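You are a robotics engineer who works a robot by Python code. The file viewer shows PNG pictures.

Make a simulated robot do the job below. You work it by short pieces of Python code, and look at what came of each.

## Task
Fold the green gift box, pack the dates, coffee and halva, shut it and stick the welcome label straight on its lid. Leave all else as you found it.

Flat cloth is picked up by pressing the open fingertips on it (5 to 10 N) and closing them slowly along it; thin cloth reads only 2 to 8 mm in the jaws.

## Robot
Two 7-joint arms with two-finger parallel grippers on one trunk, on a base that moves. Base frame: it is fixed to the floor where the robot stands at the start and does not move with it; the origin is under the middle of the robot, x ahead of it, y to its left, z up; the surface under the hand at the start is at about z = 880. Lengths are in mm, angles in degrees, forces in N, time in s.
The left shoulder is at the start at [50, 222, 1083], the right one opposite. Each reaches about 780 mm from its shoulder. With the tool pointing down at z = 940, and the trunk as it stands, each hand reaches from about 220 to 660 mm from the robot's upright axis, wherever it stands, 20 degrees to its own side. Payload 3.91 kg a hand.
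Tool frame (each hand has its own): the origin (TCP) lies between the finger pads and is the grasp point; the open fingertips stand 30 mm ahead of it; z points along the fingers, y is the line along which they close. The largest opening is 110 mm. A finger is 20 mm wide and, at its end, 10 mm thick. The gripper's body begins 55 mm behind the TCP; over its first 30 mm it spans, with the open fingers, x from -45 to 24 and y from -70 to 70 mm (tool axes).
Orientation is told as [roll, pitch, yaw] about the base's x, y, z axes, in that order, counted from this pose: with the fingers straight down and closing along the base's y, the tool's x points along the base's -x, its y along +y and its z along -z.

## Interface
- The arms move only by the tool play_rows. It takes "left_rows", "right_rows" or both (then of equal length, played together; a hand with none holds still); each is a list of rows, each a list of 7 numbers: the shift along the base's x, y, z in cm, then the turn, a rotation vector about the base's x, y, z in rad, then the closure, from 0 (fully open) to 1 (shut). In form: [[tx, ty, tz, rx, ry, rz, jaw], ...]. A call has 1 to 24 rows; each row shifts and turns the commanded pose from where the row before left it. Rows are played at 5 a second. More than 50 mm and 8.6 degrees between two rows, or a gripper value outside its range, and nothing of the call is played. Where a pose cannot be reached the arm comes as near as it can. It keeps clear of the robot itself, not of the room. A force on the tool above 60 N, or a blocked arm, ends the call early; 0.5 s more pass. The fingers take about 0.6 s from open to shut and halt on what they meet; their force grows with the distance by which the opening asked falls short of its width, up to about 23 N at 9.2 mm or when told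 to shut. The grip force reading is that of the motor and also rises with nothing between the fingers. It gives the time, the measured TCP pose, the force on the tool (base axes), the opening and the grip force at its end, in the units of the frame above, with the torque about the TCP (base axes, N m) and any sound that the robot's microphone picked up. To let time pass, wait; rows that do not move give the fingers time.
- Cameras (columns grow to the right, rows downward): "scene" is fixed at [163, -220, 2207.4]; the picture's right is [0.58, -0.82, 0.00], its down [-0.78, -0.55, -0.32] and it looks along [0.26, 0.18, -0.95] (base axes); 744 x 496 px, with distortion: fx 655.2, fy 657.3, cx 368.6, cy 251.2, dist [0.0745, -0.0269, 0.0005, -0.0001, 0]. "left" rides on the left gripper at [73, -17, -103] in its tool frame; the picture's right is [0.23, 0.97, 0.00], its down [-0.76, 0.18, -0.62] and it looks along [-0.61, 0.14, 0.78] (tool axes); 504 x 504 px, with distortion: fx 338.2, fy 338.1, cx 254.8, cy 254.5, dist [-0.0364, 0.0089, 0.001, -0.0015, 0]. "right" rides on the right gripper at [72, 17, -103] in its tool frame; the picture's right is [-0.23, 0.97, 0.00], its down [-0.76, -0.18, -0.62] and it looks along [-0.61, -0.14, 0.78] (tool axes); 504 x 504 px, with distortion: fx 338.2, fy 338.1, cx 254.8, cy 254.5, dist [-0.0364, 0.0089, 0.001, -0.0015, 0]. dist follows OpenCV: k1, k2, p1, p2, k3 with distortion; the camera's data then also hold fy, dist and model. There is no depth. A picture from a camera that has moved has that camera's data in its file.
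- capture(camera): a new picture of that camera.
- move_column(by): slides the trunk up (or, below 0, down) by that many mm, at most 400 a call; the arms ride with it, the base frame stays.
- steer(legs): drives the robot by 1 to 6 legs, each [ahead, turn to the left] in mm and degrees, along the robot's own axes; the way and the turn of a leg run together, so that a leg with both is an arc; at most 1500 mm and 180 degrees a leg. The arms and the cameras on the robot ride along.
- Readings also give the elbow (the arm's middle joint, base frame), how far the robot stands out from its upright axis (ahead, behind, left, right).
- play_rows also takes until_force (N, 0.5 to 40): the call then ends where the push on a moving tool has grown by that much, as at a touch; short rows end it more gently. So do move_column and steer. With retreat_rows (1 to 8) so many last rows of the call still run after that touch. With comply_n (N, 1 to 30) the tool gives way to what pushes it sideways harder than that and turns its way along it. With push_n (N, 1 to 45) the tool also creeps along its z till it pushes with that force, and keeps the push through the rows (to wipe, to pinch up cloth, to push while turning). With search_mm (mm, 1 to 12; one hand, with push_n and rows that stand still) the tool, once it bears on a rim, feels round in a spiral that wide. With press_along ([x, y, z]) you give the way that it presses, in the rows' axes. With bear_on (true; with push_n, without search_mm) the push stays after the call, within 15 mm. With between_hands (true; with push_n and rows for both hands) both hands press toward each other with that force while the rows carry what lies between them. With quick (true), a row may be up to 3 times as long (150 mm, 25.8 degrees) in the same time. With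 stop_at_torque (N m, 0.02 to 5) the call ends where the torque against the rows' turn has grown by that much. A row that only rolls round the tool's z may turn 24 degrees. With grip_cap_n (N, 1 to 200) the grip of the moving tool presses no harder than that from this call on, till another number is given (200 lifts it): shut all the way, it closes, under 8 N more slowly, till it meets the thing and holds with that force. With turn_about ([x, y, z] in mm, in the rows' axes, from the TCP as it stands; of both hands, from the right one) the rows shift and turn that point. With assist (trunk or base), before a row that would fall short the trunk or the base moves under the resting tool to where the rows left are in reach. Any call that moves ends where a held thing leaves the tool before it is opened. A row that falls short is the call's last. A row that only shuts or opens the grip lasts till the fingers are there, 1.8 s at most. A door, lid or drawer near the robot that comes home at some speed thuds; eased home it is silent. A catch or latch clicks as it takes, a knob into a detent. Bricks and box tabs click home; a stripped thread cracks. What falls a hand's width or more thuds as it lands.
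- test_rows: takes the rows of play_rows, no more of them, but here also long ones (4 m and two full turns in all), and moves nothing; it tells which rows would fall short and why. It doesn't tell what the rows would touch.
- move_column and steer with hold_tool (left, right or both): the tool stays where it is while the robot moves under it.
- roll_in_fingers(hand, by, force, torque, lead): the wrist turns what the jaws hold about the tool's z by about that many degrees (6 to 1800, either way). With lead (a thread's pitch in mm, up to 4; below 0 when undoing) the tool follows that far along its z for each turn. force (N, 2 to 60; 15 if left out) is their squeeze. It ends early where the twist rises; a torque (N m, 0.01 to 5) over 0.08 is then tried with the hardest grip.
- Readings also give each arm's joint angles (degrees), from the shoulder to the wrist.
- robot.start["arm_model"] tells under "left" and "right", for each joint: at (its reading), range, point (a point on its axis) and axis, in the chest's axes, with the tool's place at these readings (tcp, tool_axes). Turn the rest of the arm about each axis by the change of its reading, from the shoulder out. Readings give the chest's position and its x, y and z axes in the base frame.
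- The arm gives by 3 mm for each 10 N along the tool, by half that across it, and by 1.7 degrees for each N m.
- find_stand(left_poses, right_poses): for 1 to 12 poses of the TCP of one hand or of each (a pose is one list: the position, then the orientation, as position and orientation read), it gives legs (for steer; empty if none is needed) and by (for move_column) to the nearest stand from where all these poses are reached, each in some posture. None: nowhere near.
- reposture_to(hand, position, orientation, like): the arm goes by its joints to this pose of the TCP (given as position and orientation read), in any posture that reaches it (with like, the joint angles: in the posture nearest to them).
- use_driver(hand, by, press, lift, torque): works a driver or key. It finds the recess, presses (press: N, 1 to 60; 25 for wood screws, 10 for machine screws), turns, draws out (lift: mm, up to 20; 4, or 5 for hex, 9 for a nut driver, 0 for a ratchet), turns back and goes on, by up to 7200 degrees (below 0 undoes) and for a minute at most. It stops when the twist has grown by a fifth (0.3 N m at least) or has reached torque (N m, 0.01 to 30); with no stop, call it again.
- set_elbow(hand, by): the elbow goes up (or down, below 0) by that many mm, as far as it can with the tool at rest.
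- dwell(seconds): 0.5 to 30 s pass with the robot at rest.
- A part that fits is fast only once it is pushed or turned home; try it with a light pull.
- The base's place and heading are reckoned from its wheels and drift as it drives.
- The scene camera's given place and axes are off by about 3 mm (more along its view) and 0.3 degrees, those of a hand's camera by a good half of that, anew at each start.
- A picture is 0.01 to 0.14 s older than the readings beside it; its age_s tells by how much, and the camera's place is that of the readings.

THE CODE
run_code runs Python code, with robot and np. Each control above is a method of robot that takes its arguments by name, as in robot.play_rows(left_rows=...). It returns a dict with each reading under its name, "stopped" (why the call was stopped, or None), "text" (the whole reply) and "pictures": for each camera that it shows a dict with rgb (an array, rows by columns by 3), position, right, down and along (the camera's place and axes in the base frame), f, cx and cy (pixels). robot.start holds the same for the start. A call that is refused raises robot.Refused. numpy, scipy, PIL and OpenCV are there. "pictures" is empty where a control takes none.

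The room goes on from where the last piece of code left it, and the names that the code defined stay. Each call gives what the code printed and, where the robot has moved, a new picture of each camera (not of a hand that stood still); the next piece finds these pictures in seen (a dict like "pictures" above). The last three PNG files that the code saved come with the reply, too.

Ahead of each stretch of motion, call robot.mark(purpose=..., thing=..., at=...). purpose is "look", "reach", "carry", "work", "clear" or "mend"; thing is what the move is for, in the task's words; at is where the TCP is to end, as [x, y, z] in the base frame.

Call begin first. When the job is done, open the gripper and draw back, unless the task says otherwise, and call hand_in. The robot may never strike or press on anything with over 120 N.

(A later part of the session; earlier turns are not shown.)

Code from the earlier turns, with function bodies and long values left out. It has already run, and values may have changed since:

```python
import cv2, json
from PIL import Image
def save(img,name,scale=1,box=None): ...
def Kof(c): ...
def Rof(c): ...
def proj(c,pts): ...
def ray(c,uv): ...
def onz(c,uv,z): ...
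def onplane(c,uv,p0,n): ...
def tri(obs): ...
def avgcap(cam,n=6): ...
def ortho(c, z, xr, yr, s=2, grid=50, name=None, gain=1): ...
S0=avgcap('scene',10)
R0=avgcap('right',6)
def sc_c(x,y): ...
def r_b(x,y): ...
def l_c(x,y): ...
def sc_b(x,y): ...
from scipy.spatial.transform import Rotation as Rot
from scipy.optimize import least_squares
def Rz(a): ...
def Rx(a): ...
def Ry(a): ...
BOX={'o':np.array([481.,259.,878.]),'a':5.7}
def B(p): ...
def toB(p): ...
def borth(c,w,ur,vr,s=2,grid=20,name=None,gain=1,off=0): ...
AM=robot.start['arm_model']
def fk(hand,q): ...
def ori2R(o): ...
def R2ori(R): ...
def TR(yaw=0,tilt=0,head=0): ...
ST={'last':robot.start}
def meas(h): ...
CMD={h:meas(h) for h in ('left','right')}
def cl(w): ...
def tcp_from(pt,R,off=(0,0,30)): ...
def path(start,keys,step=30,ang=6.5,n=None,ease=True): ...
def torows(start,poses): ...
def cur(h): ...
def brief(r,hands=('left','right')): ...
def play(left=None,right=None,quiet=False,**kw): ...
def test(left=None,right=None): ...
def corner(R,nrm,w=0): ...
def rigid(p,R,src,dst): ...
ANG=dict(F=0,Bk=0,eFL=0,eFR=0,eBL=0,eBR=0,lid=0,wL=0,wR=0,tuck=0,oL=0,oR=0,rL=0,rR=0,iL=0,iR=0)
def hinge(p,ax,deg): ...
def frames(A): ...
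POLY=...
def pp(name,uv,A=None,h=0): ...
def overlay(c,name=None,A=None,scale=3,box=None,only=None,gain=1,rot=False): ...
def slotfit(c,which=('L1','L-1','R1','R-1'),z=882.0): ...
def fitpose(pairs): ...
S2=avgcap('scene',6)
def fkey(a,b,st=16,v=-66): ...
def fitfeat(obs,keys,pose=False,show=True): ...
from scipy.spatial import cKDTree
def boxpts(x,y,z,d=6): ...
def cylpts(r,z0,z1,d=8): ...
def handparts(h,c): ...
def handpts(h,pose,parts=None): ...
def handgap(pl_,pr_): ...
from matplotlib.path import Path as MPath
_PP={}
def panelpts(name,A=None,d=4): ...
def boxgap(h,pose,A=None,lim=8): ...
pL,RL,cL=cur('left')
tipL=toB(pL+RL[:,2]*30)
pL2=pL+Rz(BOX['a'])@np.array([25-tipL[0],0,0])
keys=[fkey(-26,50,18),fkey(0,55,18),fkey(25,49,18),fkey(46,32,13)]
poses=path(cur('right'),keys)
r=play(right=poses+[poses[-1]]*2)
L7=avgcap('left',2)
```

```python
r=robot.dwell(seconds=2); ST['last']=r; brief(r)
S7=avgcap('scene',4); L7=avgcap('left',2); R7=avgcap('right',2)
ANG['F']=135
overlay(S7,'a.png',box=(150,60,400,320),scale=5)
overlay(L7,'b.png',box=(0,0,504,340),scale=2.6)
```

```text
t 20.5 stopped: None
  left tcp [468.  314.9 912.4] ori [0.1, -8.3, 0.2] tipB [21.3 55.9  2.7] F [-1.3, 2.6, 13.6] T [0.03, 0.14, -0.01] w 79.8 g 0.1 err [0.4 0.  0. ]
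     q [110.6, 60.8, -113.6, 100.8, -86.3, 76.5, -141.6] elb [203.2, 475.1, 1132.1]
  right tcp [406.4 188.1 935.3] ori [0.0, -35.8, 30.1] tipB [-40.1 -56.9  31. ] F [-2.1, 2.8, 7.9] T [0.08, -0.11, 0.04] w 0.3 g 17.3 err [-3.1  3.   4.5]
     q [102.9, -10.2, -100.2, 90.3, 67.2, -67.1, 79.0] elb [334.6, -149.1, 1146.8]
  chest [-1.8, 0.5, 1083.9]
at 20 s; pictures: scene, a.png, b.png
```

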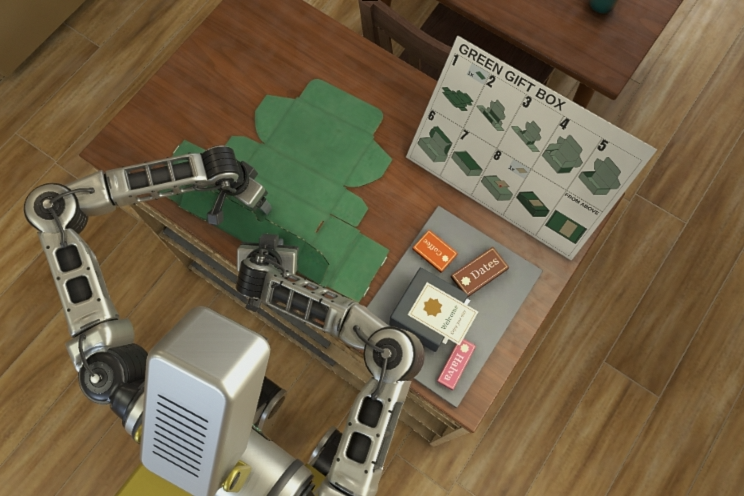

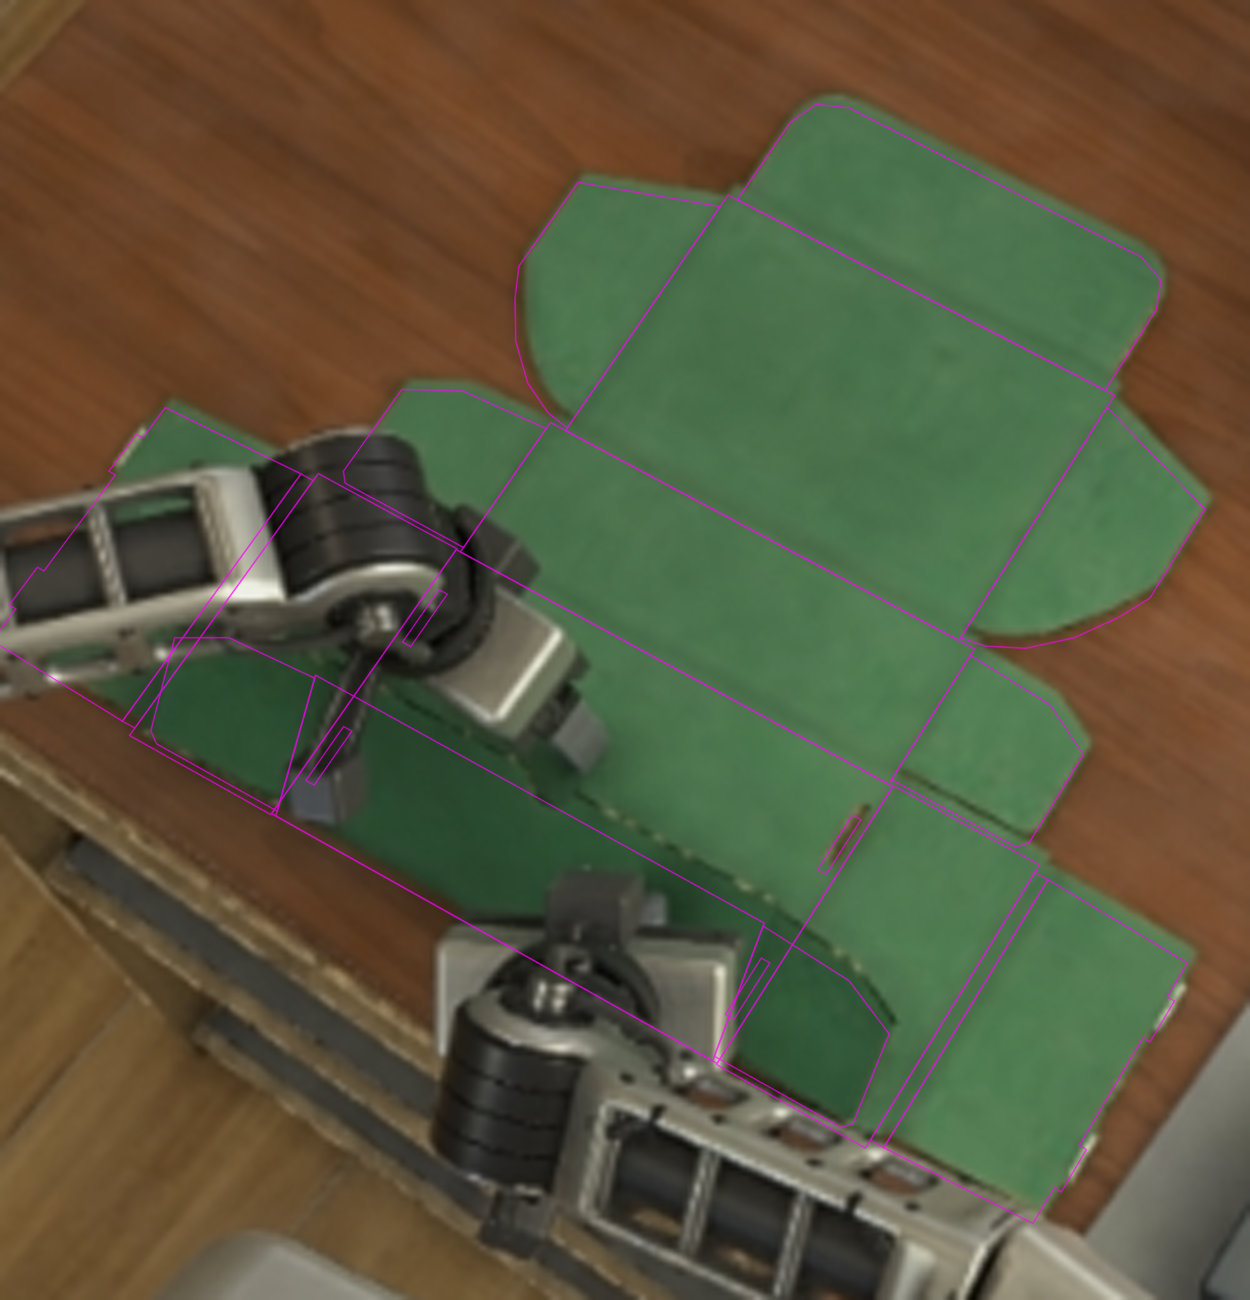

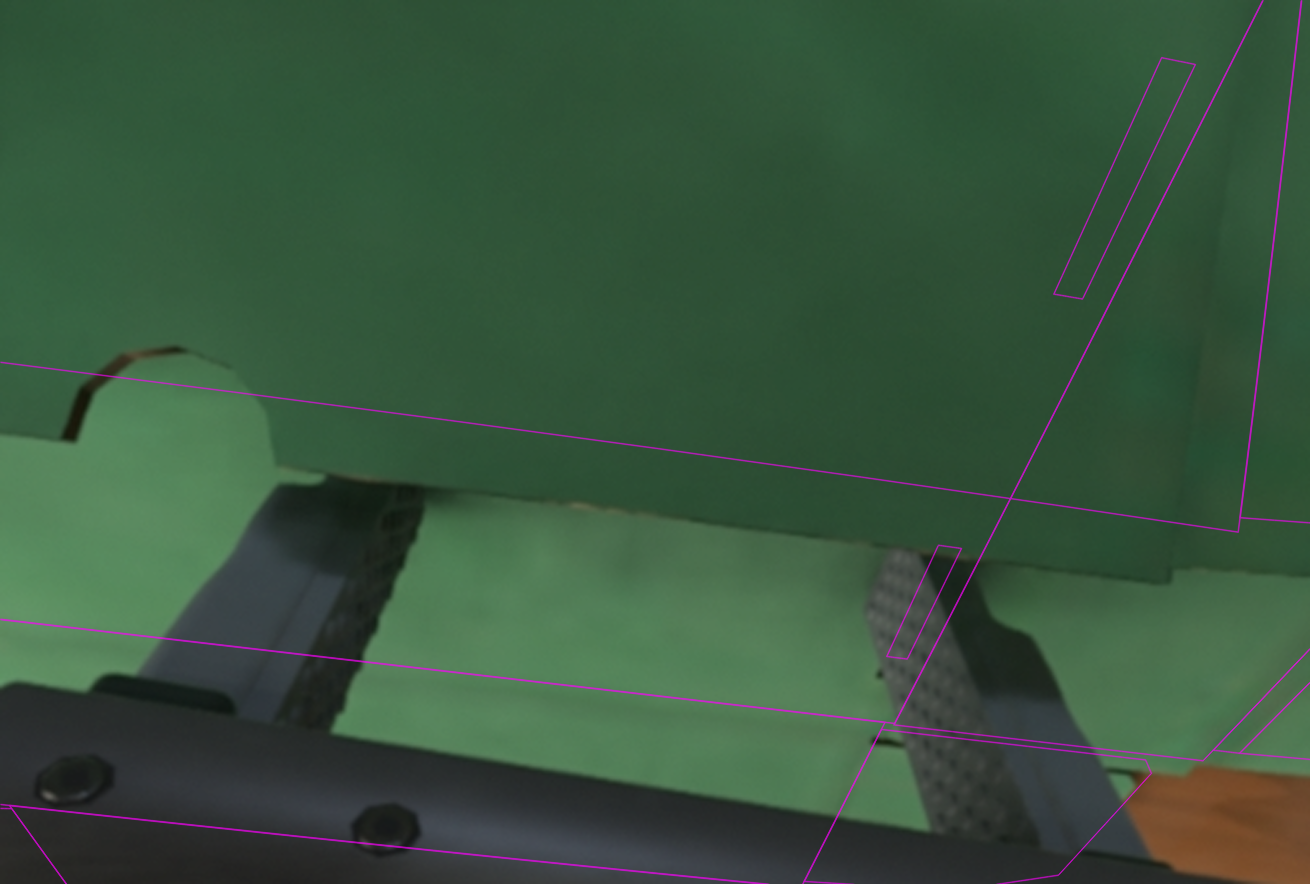

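```python
def px(x,y,s,box=(0,0)): return ((x+0.5)/s-0.5+box[0],(y+0.5)/s-0.5+box[1])
x=fitfeat([(L7,'F',(-143.5,110.5),px(1171,583,2.6),-1.5),(L7,'F',(-143.5,11),px(277,465,2.6),-1.5),(L7,'F',(-143.5,-11),px(66,440,2.6),-1.5),(L7,'base',(73,110.5),px(872,741,2.6),0),
 (S7,'wR',(255,-165.5),px(1211,495,5,(150,60)),0),(S7,'wL',(255,165.5),px(584,173,5,(150,60)),0),(S7,'iR',(65.5,-263),px(1197,951,5,(150,60)),0),(S7,'iL',(65.5,263),px(175,399,5,(150,60)),0)],['F'],pose=True)
BOX['o'][:2]=x[1:3]; BOX['a']=x[3]
keys=[fkey(22,52,18),fkey(-5,58,18),fkey(-30,56,14)]
poses=path(cur('right'),keys)
robot.mark(purpose='clear',thing='front wall of the gift box',at=[float(x) for x in keys[-1][0]])
r=play(right=poses)
S8=avgcap('scene',4); L8=avgcap('left',2); R8=avgcap('right',2)
ANG['F']=75
overlay(S8,'a.png',box=(150,170,400,320),scale=6,only=['F','eF','base','slot'])
overlay(L8,'b.png',box=(0,0,504,340),scale=2.6,only=['F','eF','base','slot'])
```

```text
{'F': np.float64(140.4), 'x': np.float64(463.4), 'y': np.float64(258.0), 'a': np.float64(5.4)} res [-0.4 -0.1  0.3  0.  -0.5 -0.5  0.8  1.2  0.1 -0.   0.1 -0.6 -0.4 -0.7 -0.4 -0.8]
t 22.4 stopped: None
  right tcp [339.  178.9 954.6] ori [-0.1, -35.2, 29.9] tipB [-115.5  -60.    50.1] F [0.3, 0.4, -0.1] T [0.0, 0.01, 0.02] w 0.3 g 17.9 err [-2.1  0.2 -0.2]
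     q [107.3, -10.8, -96.2, 102.2, 68.9, -74.4, 89.5] elb [326.8, -148.0, 1168.0]
  >> right joints allow a turn about the tool's z of: [120.0, -260.0]
  chest [-0.7, -0.4, 1082.6]
at 22 s; pictures: scene, right, a.png, b.png
```

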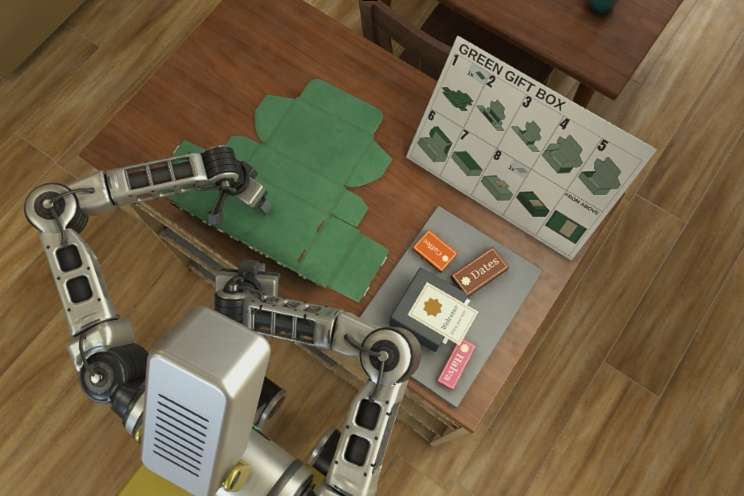

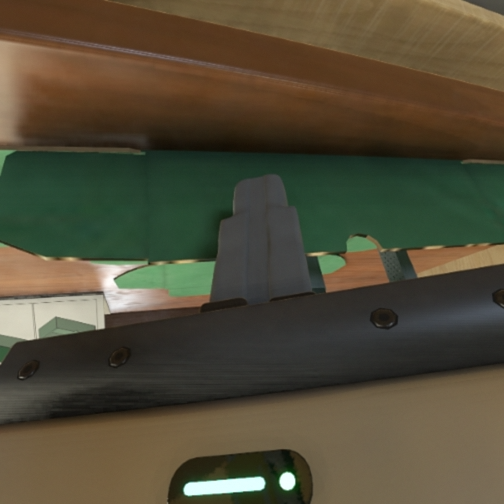

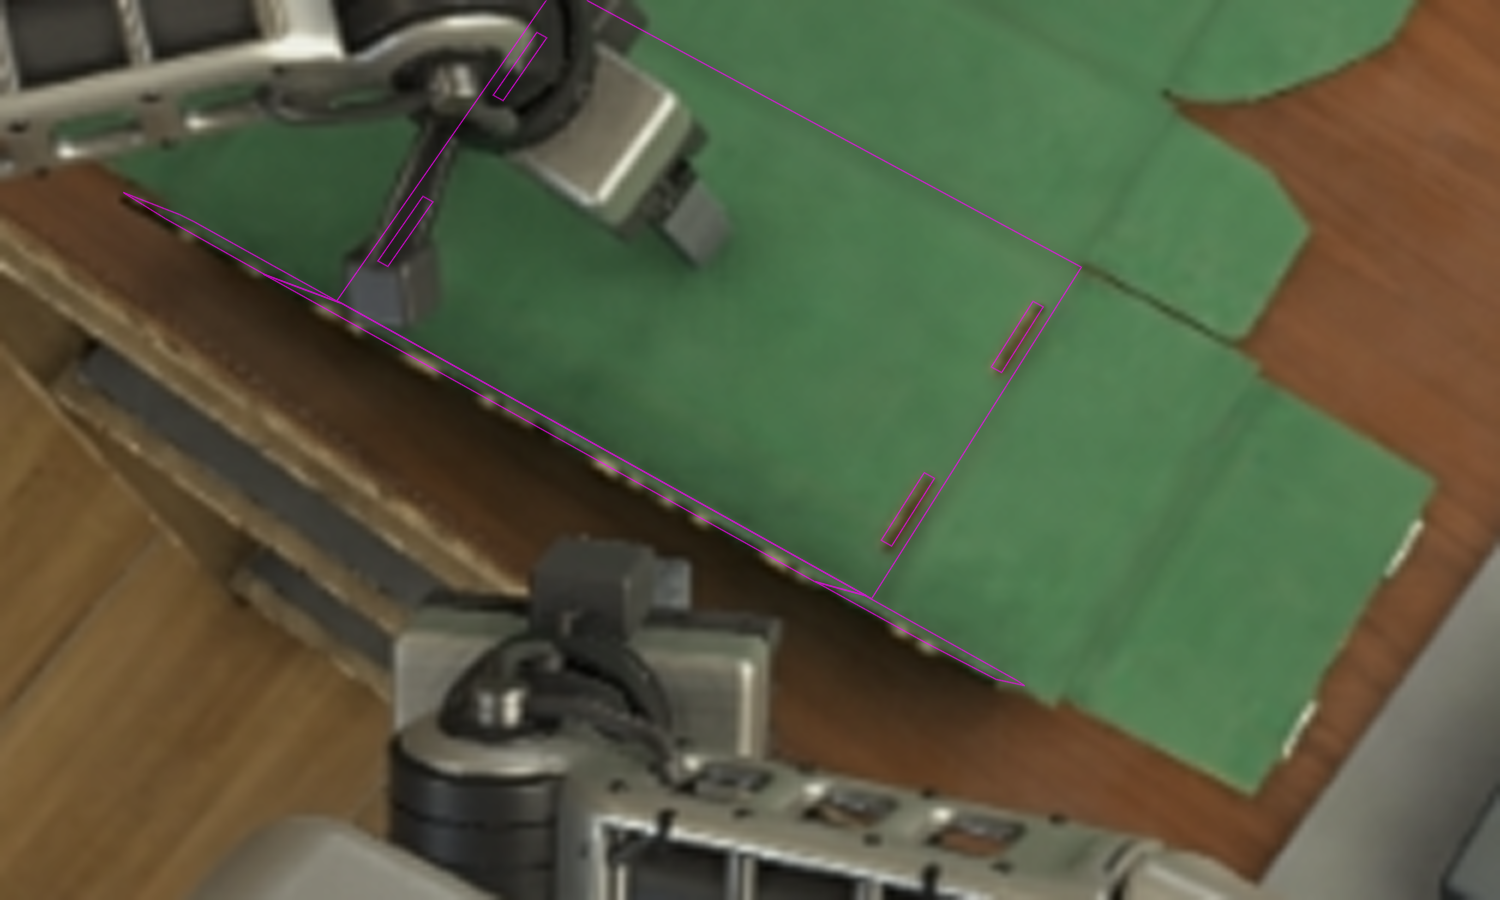

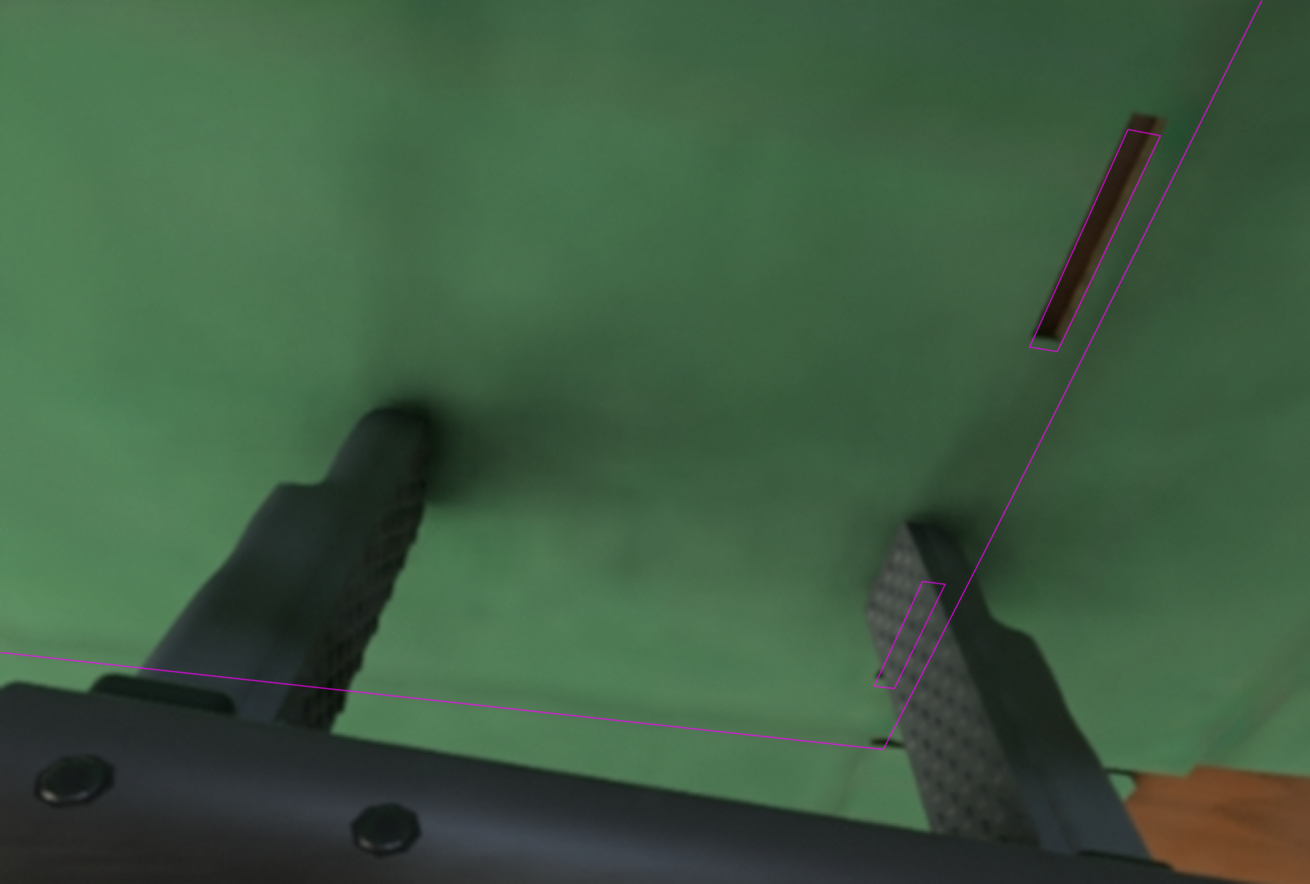

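```python
BOX['o'][:2]=[462.3,258.2]
keys=[fkey(0,58,20),fkey(28,52,20),fkey(50,35,16)]
poses=path(cur('right'),keys)
robot.mark(purpose='work',thing='front wall of the gift box',at=[float(x) for x in fkey(72,19)[0]])
r=play(right=poses)
keys=[fkey(62,27,6),fkey(72,19,5)]
poses=path(cur('right'),keys,ease=False)
r=play(right=poses,until_force=12)
L9=avgcap('left',2); save(L9['rgb'],'a.png',2)
```

```text
t 24.2 stopped: None
  right tcp [414.9 187.3 937.6] ori [-0.1, -35.2, 30.1] tipB [-38.1 -58.9  33.1] F [-7.2, -2.0, 6.3] T [-0.08, 0.04, -0.04] w 0.3 g 17.3 err [-4.7  0.9  3.8]
     q [103.0, -10.2, -99.8, 88.5, 68.5, -67.1, 76.8] elb [331.7, -149.5, 1143.3]
  >> right joints allow a turn about the tool's z of: [130.0, -250.0]
  chest [-2.1, -1.3, 1083.2]
t 25.5 stopped: stopped in row 4 (right hand): the force on the tool changed by as much as was asked; the commanded pose now lies on the row's line, as far along as the tool got
  right tcp [421.5 189.1 938.3] ori [-0.2, -35.5, 30.1] tipB [-31.2 -57.8  33.9] F [-1.2, -0.4, 6.9] T [0.02, -0.13, 0.04] w 0.3 g 17.8 err [0. 0. 0.]
     q [102.4, -10.2, -99.7, 87.2, 68.0, -66.8, 75.7] elb [334.8, -151.2, 1140.8]
  >> right joints allow a turn about the tool's z of: [130.0, -250.0]
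  >> stopped in row 4 (right hand): the force on the tool changed by as much as was asked; the commanded pose now lies on the row's line, as far along as the tool got
  chest [-1.6, -1.1, 1083.0]
at 26 s; pictures: scene, right, a.png
```

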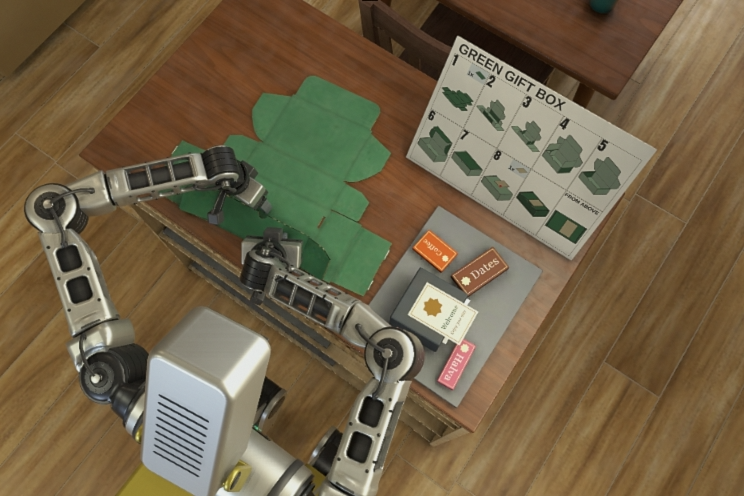

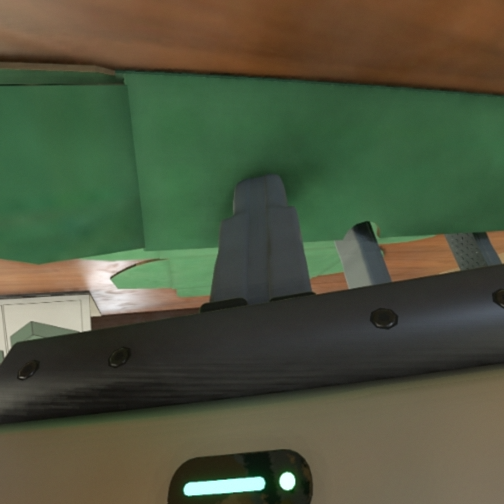

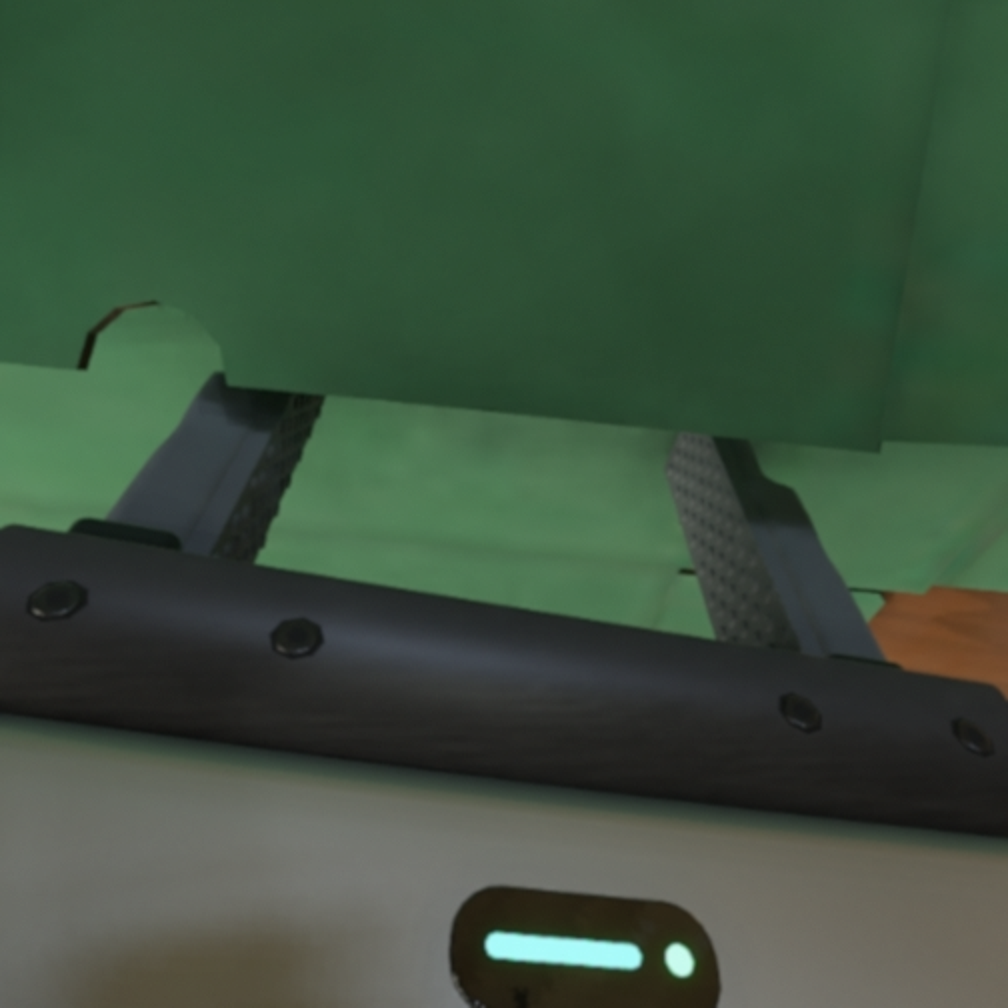

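```python
for s in (1,3,6):
    r=robot.dwell(seconds=s); ST['last']=r
    print(r['t'],r['right_contact_force'],r['right_position'],r['left_contact_force'])
S9=avgcap('scene',4); L9=avgcap('left',2)
ANG['F']=142; BOX['a']=7.2; BOX['o'][:2]=[465,258.5]
overlay(S9,'a.png',box=(150,60,400,320),scale=5)
overlay(L9,'b.png',box=(0,0,504,340),scale=2.6)
```

```text
26.5 [-1.4, 0.6, 8.8] [421.5, 189.0, 938.2] [0.7, 1.6, 15.1]
29.5 [-1.1, 0.3, 8.0] [421.4, 189.0, 938.2] [0.3, 0.5, 14.5]
35.5 [-0.3, 0.7, 7.5] [421.4, 189.0, 938.1] [0.8, 1.7, 15.1]
at 36 s; pictures: scene, a.png, b.png
```

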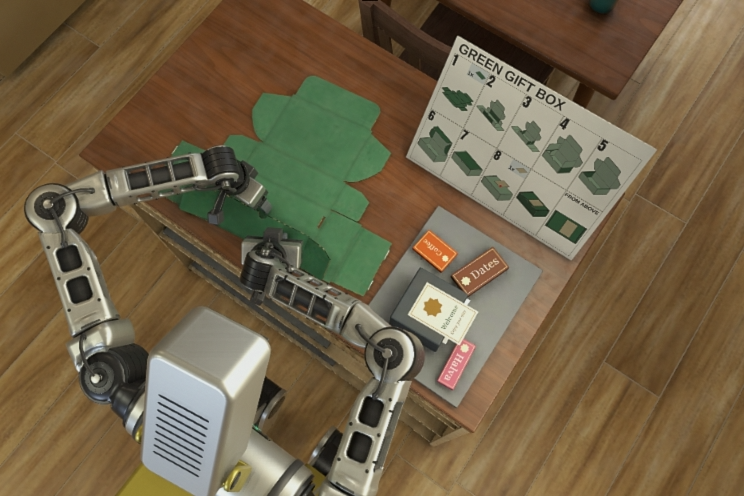

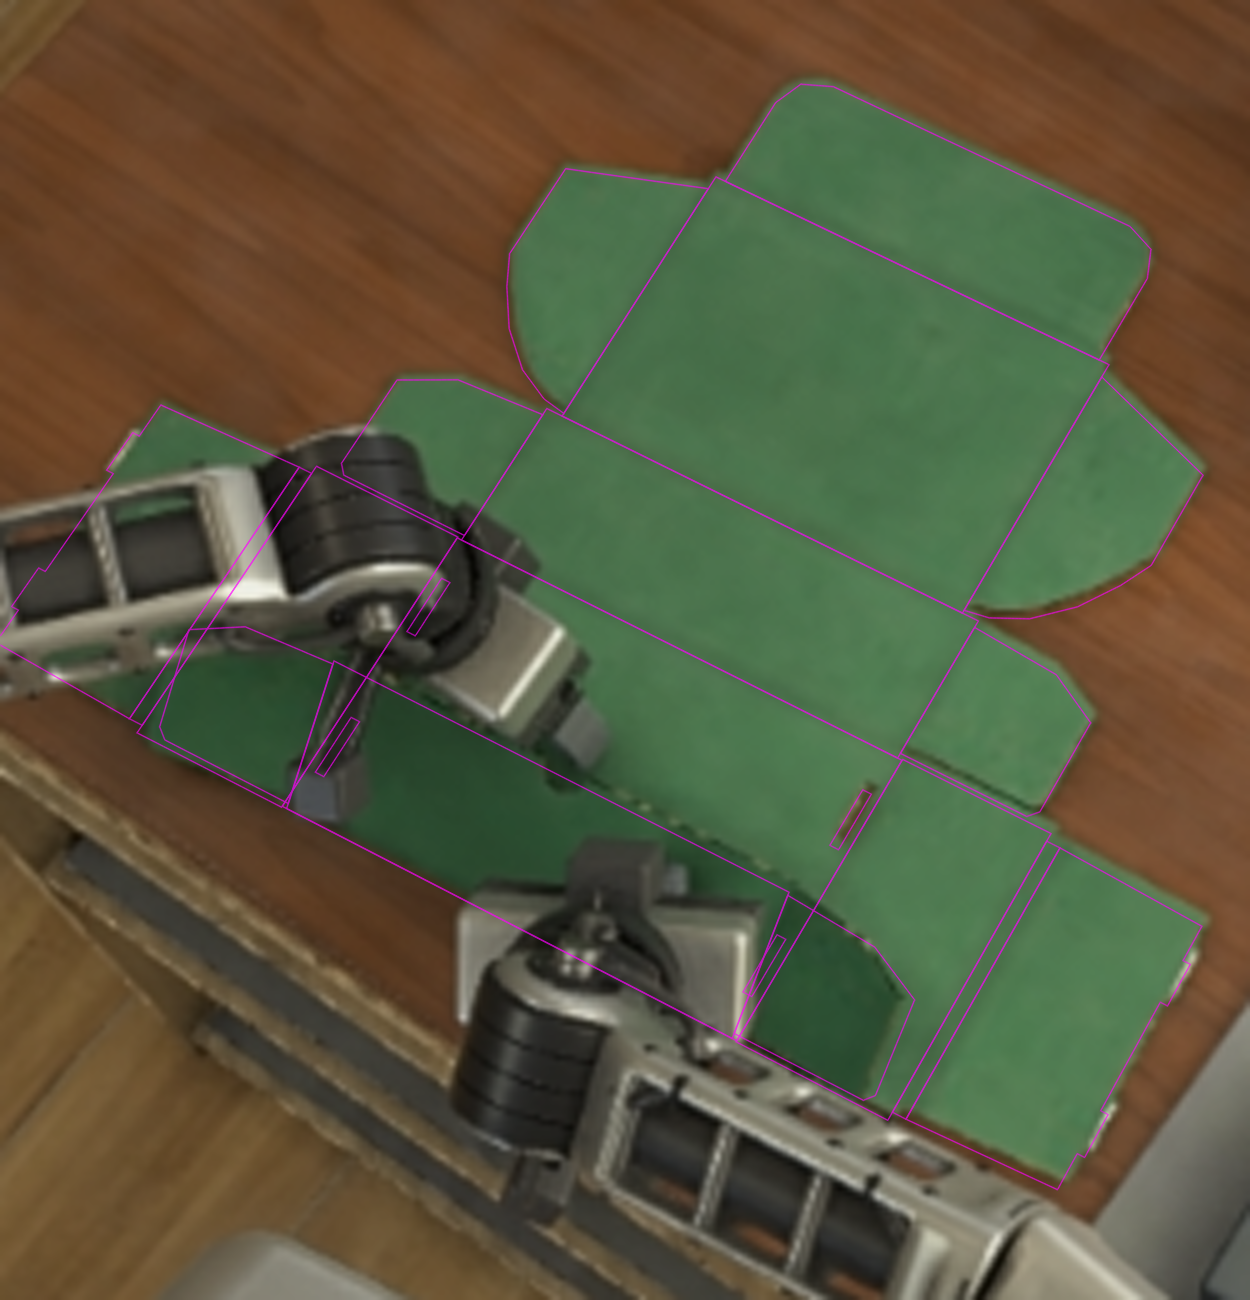

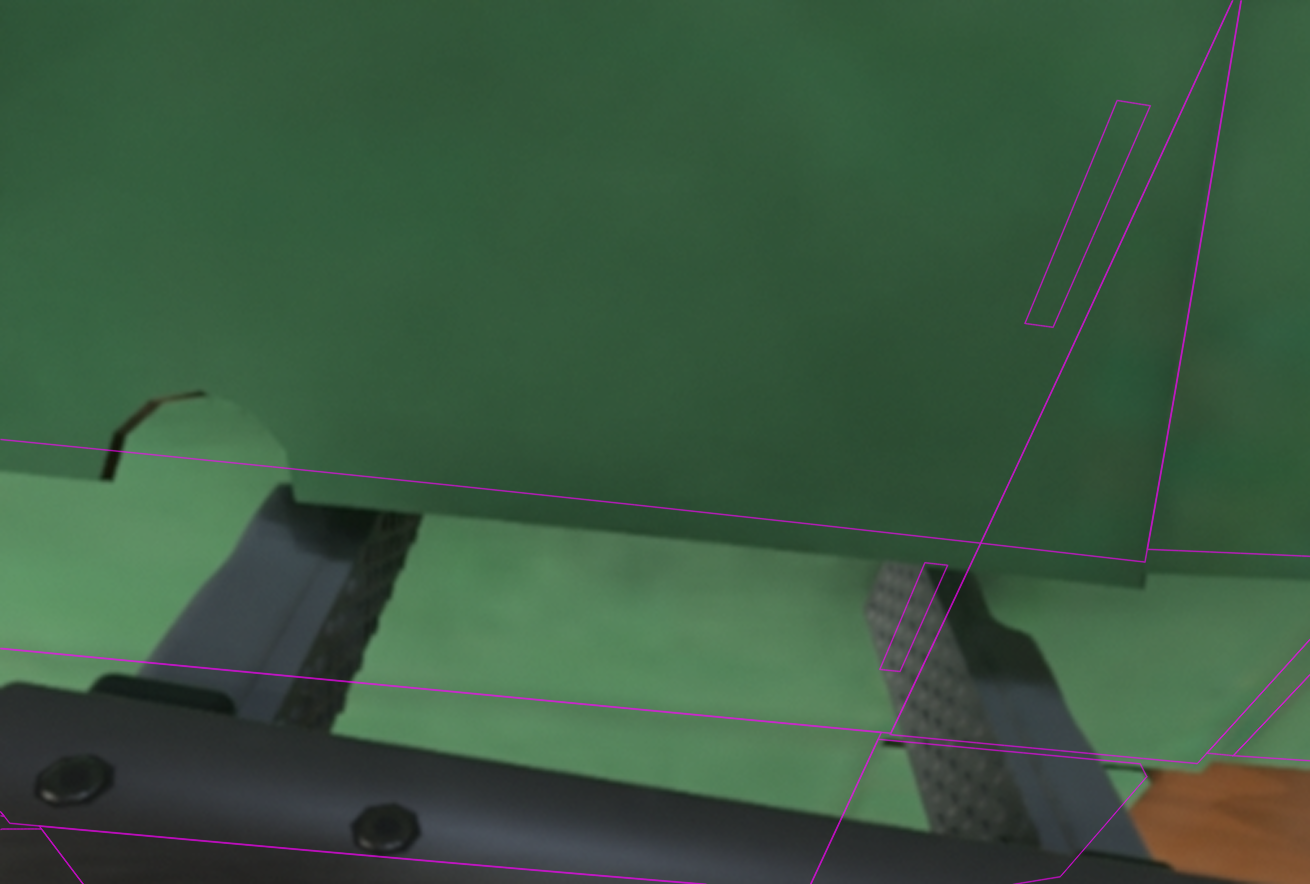

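```python
x=fitfeat([(L9,'F',(-143.5,110.5),px(1145,587,2.6),-1.5),(L9,'F',(-143.5,11),px(295,502,2.6),-1.5),(L9,'F',(-143.5,-11),px(101,478,2.6),-1.5),(L9,'base',(73,110.5),px(881,743,2.6),0),
 (S9,'wR',(255,-165.5),px(1205,468,5,(150,60)),0),(S9,'wL',(255,165.5),px(567,164,5,(150,60)),0),(S9,'iR',(65.5,-263),px(1209,916,5,(150,60)),0),(S9,'iL',(65.5,263),px(162,401,5,(150,60)),0)],['F'],pose=True)
BOX['o'][:2]=x[1:3]-[0.8,0]; BOX['a']=x[3]
Rf2=TR(40,30,45)
keys=[fkey(22,54,18),fkey(-5,60,20),(tcp_from(B([-112,-105,66]),Rf2),Rf2,1,25)]
poses=path(cur('right'),keys)
robot.mark(purpose='clear',thing='front wall of the gift box',at=[float(x) for x in keys[-1][0]])
r=play(right=poses)
S10=avgcap('scene',6); L10=avgcap('left',2); R10=avgcap('right',2)
ANG['F']=78
overlay(S10,'a.png',box=(150,170,400,320),scale=6,only=['F','eF','base','slot'])
overlay(R10,'b.png',box=(0,0,504,340),scale=2.8)
```

```text
{'F': np.float64(142.4), 'x': np.float64(469.0), 'y': np.float64(260.4), 'a': np.float64(7.4)} res [-0.4  0.2  0.5 -1.3 -0.6  0.5  0.2  1.  -0.4 -0.8 -0.4 -0.8 -1.1 -0.3 -0.1 -0.8]
t 37.3 stopped: None
  right tcp [360.1 128.4 966.1] ori [2.9, -29.8, 39.3] tipB [-112.3 -107.8   60.1] F [0.5, -0.1, -0.1] T [-0.05, 0.0, -0.01] w 0.3 g 17.7 err [ 0.1 -2.8 -5.9]
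     q [105.0, 3.6, -93.2, 107.7, 76.8, -68.7, 69.4] elb [338.3, -220.2, 1158.5]
  >> right joints allow a turn about the tool's z of: [130.0, -240.0]
  chest [-1.3, -0.6, 1082.2]
at 37 s; pictures: scene, right, a.png, b.png
```

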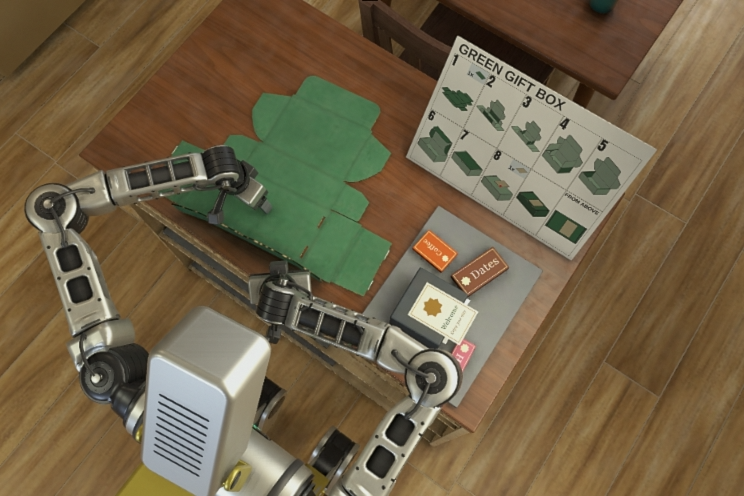

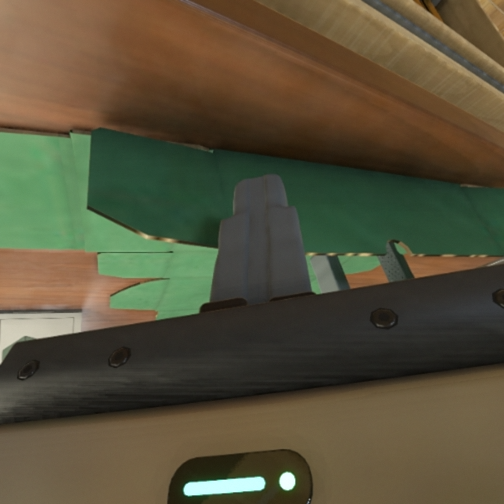

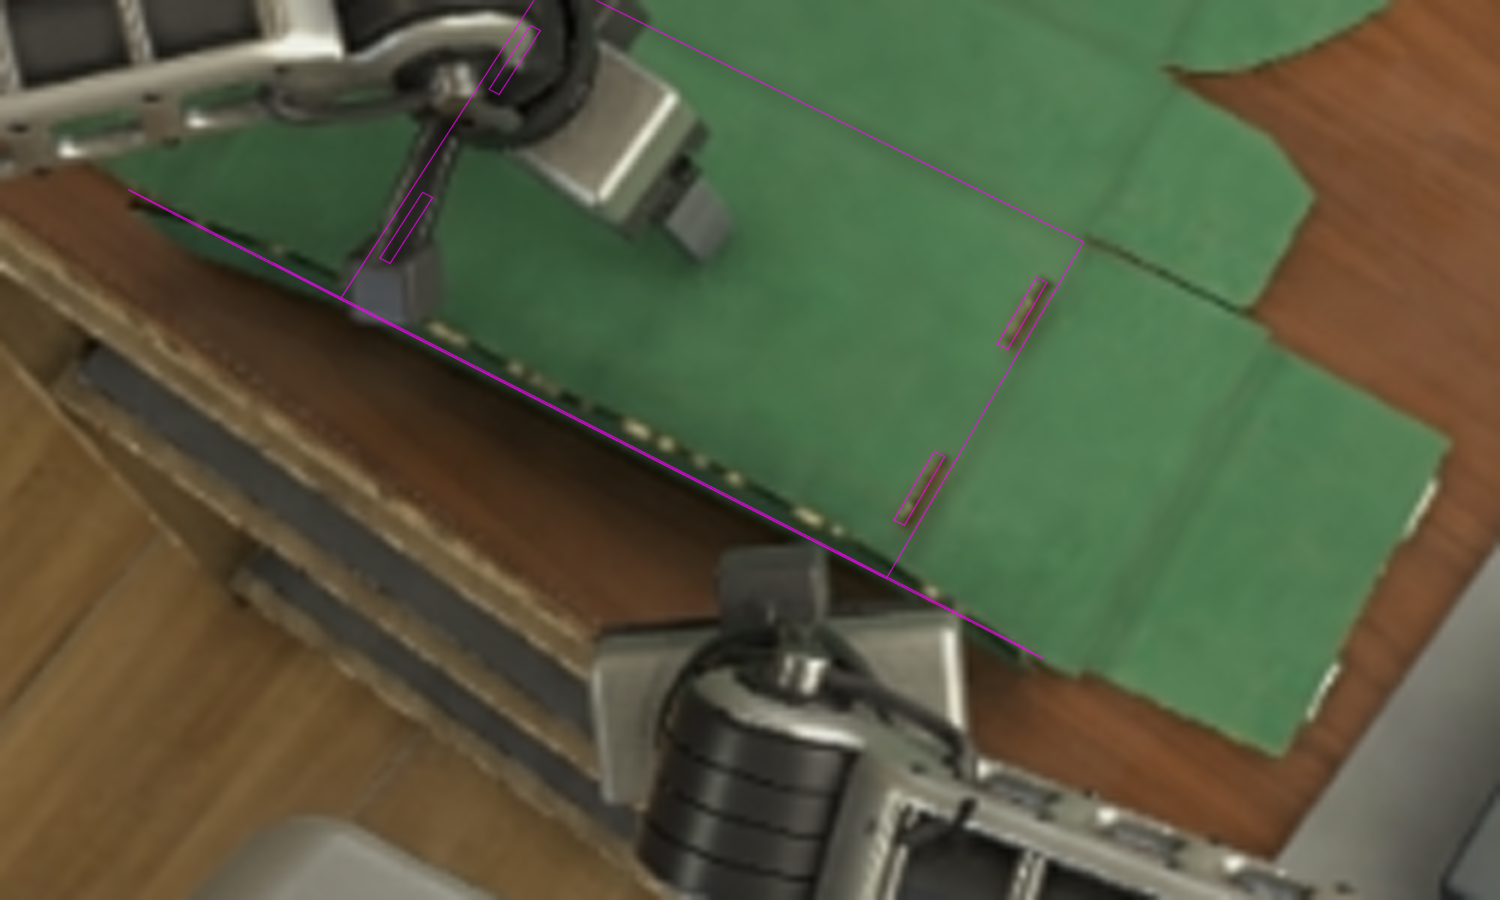

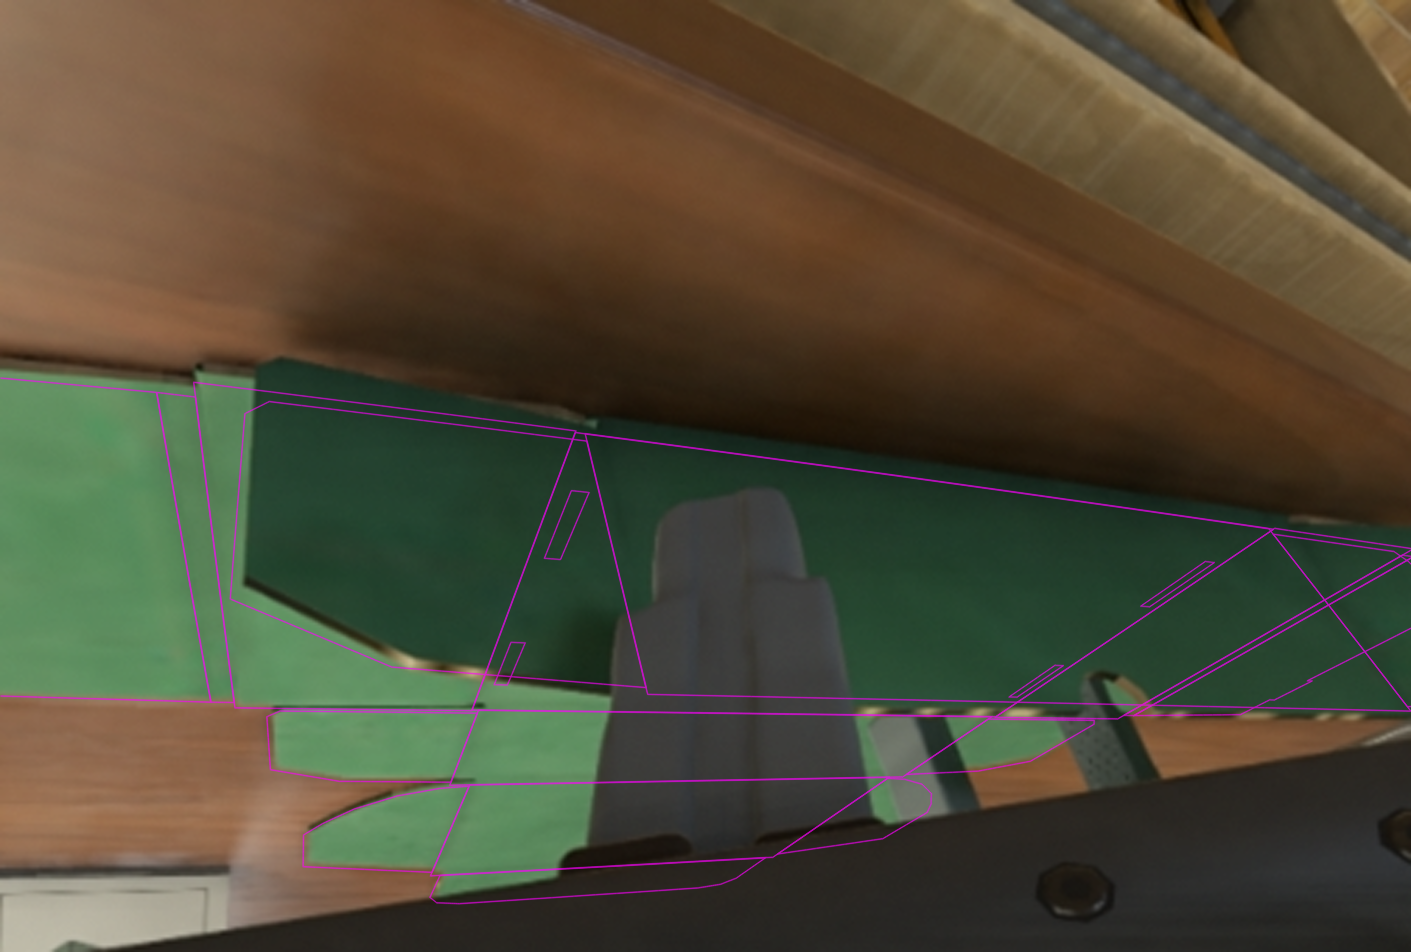

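```python
CMD['right']=meas('right')
def ik(hand,p,R,q0,chest=None,w=0.002):
    chest=np.array(ST['last']['chest position'] if chest is None else chest,float)
    lo,hi=np.array(AM[hand]['range']).T
    def res(q):
        pf,Rf_,_=fk(hand,q)
        return np.r_[pf+chest-p,Rot.from_matrix(Rf_@R.T).as_rotvec()*200,(q-q0)*w*10]
    s=least_squares(res,np.clip(q0,lo+.01,hi-.01),bounds=(lo,hi))
    pts=fk(hand,s.x)[2]+chest
    return s.x,float(np.linalg.norm(s.fun[:6])),pts[3],pts[5]
def ikseq(hand,poses,q0=None,chest=None):
    q=np.array(ST['last'][hand+'_joint angles'] if q0 is None else q0,float)
    for k in poses:
        q,e,el,wr=ik(hand,k[0],k[1],q,chest); print(q.round(0),'err',round(e,1),'elb',el.round(0),'wr',wr.round(0))
    return q
def blankT(fc,a,roll=0,tilt=0):
    "4x4 of the box frame: front crease centre at fc; roll lifts the right side, tilt lifts the back"
    Q=Rz(a)@Rx(-roll)@Ry(-tilt); T=np.eye(4); T[:3,:3]=Q; T[:3,3]=np.array(fc,float)-Q@np.array([-72,0,0.]); return T
def onpanel(T,name,A,uv,ztool,xtool,off=(0,0,30)):
    "tool pose with point off at panel point uv (mid thickness); axes given in flat-blank coords"
    M=T@frames(A)[name]; z=np.array(ztool,float); z/=np.linalg.norm(z); x=np.array(xtool,float); x=x-z*(x@z); x/=np.linalg.norm(x)
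    R=M[:3,:3]@np.c_[x,np.cross(z,x),z]; pt=M[:3,:3]@np.array([uv[0],uv[1],0.75])+M[:3,3]
    return tcp_from(pt,R,off),R
def Rwing(T,th,lid=0,c=1,back=0,pit=12,rg=132):
    s,c_=np.sin(np.radians(pit)),np.cos(np.radians(pit))
    p,R=onpanel(T,'lid',dict(ANG,Bk=th,lid=lid),(72+rg+back*s,-99-back*c_),(-s,c_,0),(1,0,0)); return (p,R,c)
def Lfront(T,F,c=1,back=0):
    p,R=onpanel(T,'F',dict(ANG,F=F),(-72-18-back,50),(1,0,0),(0,-1,0)); return (p,R,c)
ANG['F']=84
Tg=blankT([305,278,880+177*np.sin(np.radians(20))],-10,20)
Te=blankT([314,270,880],0)
seq=[Rwing(Tg,0,c=0.5,back=80),Rwing(Tg,0),Rwing(blankT([308,275,915],-6,11),40),Rwing(Te,80),Rwing(Te,112),Rwing(Te,143)]
for k in seq: print(k[0].round(0),R2ori(k[1]).round(0))
test(right=seq)
pre=path(cur('right'),[seq[0]],step=60,ang=25)
ikseq('right',pre+seq[1:])
Tnow=blankT(B([-72,0,0]),BOX['a'])
seqL=[Lfront(Tnow,84,0.7,70),Lfront(Tnow,84),Lfront(Tg,84),Lfront(Te,84)]
test(left=seqL); ikseq('left',seqL)
```

```text
[ 566.   35. 1012.] [ -70.   -4. -179.]
[562. 110. 985.] [ -70.   -4. -179.]
[ 546.  141. 1028.] [ -67.   35. -163.]
[ 483.  142. 1018.] [ -40.   74. -129.]
[ 407.  142. 1010.] [ 63.  65. -30.]
[348. 142. 965.] [ 81.  36. -15.]
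every row is in reach
[105.   8. -95. 111.  71. -63.  59.] err 0.0 elb [ 336. -246. 1159.] wr [ 302.   39. 1124.]
[ 105.   17. -100.  113.   61.  -50.   40.] err 0.0 elb [ 330. -290. 1155.] wr [ 329.   -5. 1109.]
[ 107.   24. -106.  111.   58.  -30.   17.] err 0.0 elb [ 319. -325. 1157.] wr [ 371.  -49. 1092.]
[ 118.   21. -127.  101.   49.    3.   11.] err 0.0 elb [ 303. -316. 1206.] wr [ 427.  -89. 1079.]
[ 116.   19. -132.   86.   36.   28.    4.] err 0.0 elb [ 311. -307. 1195.] wr [ 494. -121. 1073.]
[ 111.   16. -132.   68.   28.   47.   -3.] err 0.0 elb [ 324. -290. 1174.] wr [ 548. -138. 1073.]
[ 108.   13. -132.   58.   25.   57.   -7.] err 0.0 elb [ 332. -276. 1160.] wr [ 574. -144. 1075.]
[ 103.    3. -130.   51.   27.   52.   -6.] err 0.0 elb [ 342. -222. 1136.] wr [ 571.  -68. 1049.]
[ 105.    3. -121.   54.   18.   49.  -40.] err 0.0 elb [ 340. -220. 1147.] wr [ 557.  -39. 1088.]
[  96.   16. -104.   79.    3.   30.  -81.] err 0.0 elb [ 339. -286. 1107.] wr [ 490.  -44. 1056.]
[  94.   23. -101.  105.  -14.    4.  -98.] err 0.0 elb [ 330. -322. 1097.] wr [ 392.  -44. 1047.]
[  88.   23. -107.  118.  -34.  -18. -117.] err 0.0 elb [ 329. -322. 1065.] wr [317. -44. 989.]
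every row is in reach
[ 127.   69. -111.  118.  -77.   93.  -36.] err 0.0 elb [ 150.  494. 1150.] wr [ 358.  296. 1188.]
[ 120.   70. -117.  120.  -86.   83.  -35.] err 0.0 elb [ 155.  496. 1133.] wr [ 365.  297. 1118.]
[ 126.   95. -110.  121.  -67.   92.  -69.] err 0.0 elb [  46.  520. 1072.] wr [ 302.  409. 1147.]
[ 122.   87. -114.  135.  -88.   91.  -43.] err 0.0 elb [  80.  518. 1092.] wr [ 288.  320. 1118.]
at 37 s; pictures: scene
```

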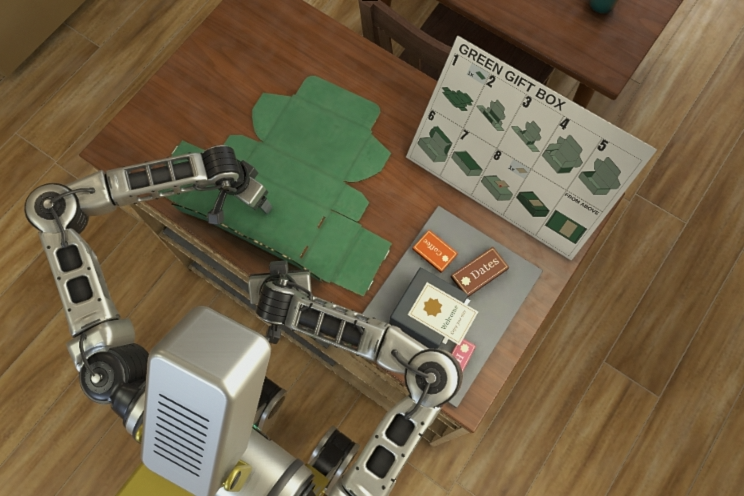

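```python
a=ortho(S2,958,(380,720),(-310,0),2.6,grid=20); b=ortho(S2,896,(380,720),(-310,0),2.6,grid=20)
Image.fromarray(np.hstack([a,b])).save('a.png')
a=ortho(R0,958,(380,720),(-310,0),2.6,grid=20); b=ortho(R0,896,(380,720),(-310,0),2.6,grid=20)
Image.fromarray(np.hstack([a,b])).save('b.png')
# card top corners: same y as the bottom corners
for uv,y in [((457.6,35.5),97),((656.5,149.6),-326)]: print(onplane(S0,[uv],(0,y,0),(0,1,0)))
```

```text
[[ 910.5   97.  1134.1]]
[[ 910.7 -326.  1133.1]]
at 37 s; pictures: a.png, b.png
```

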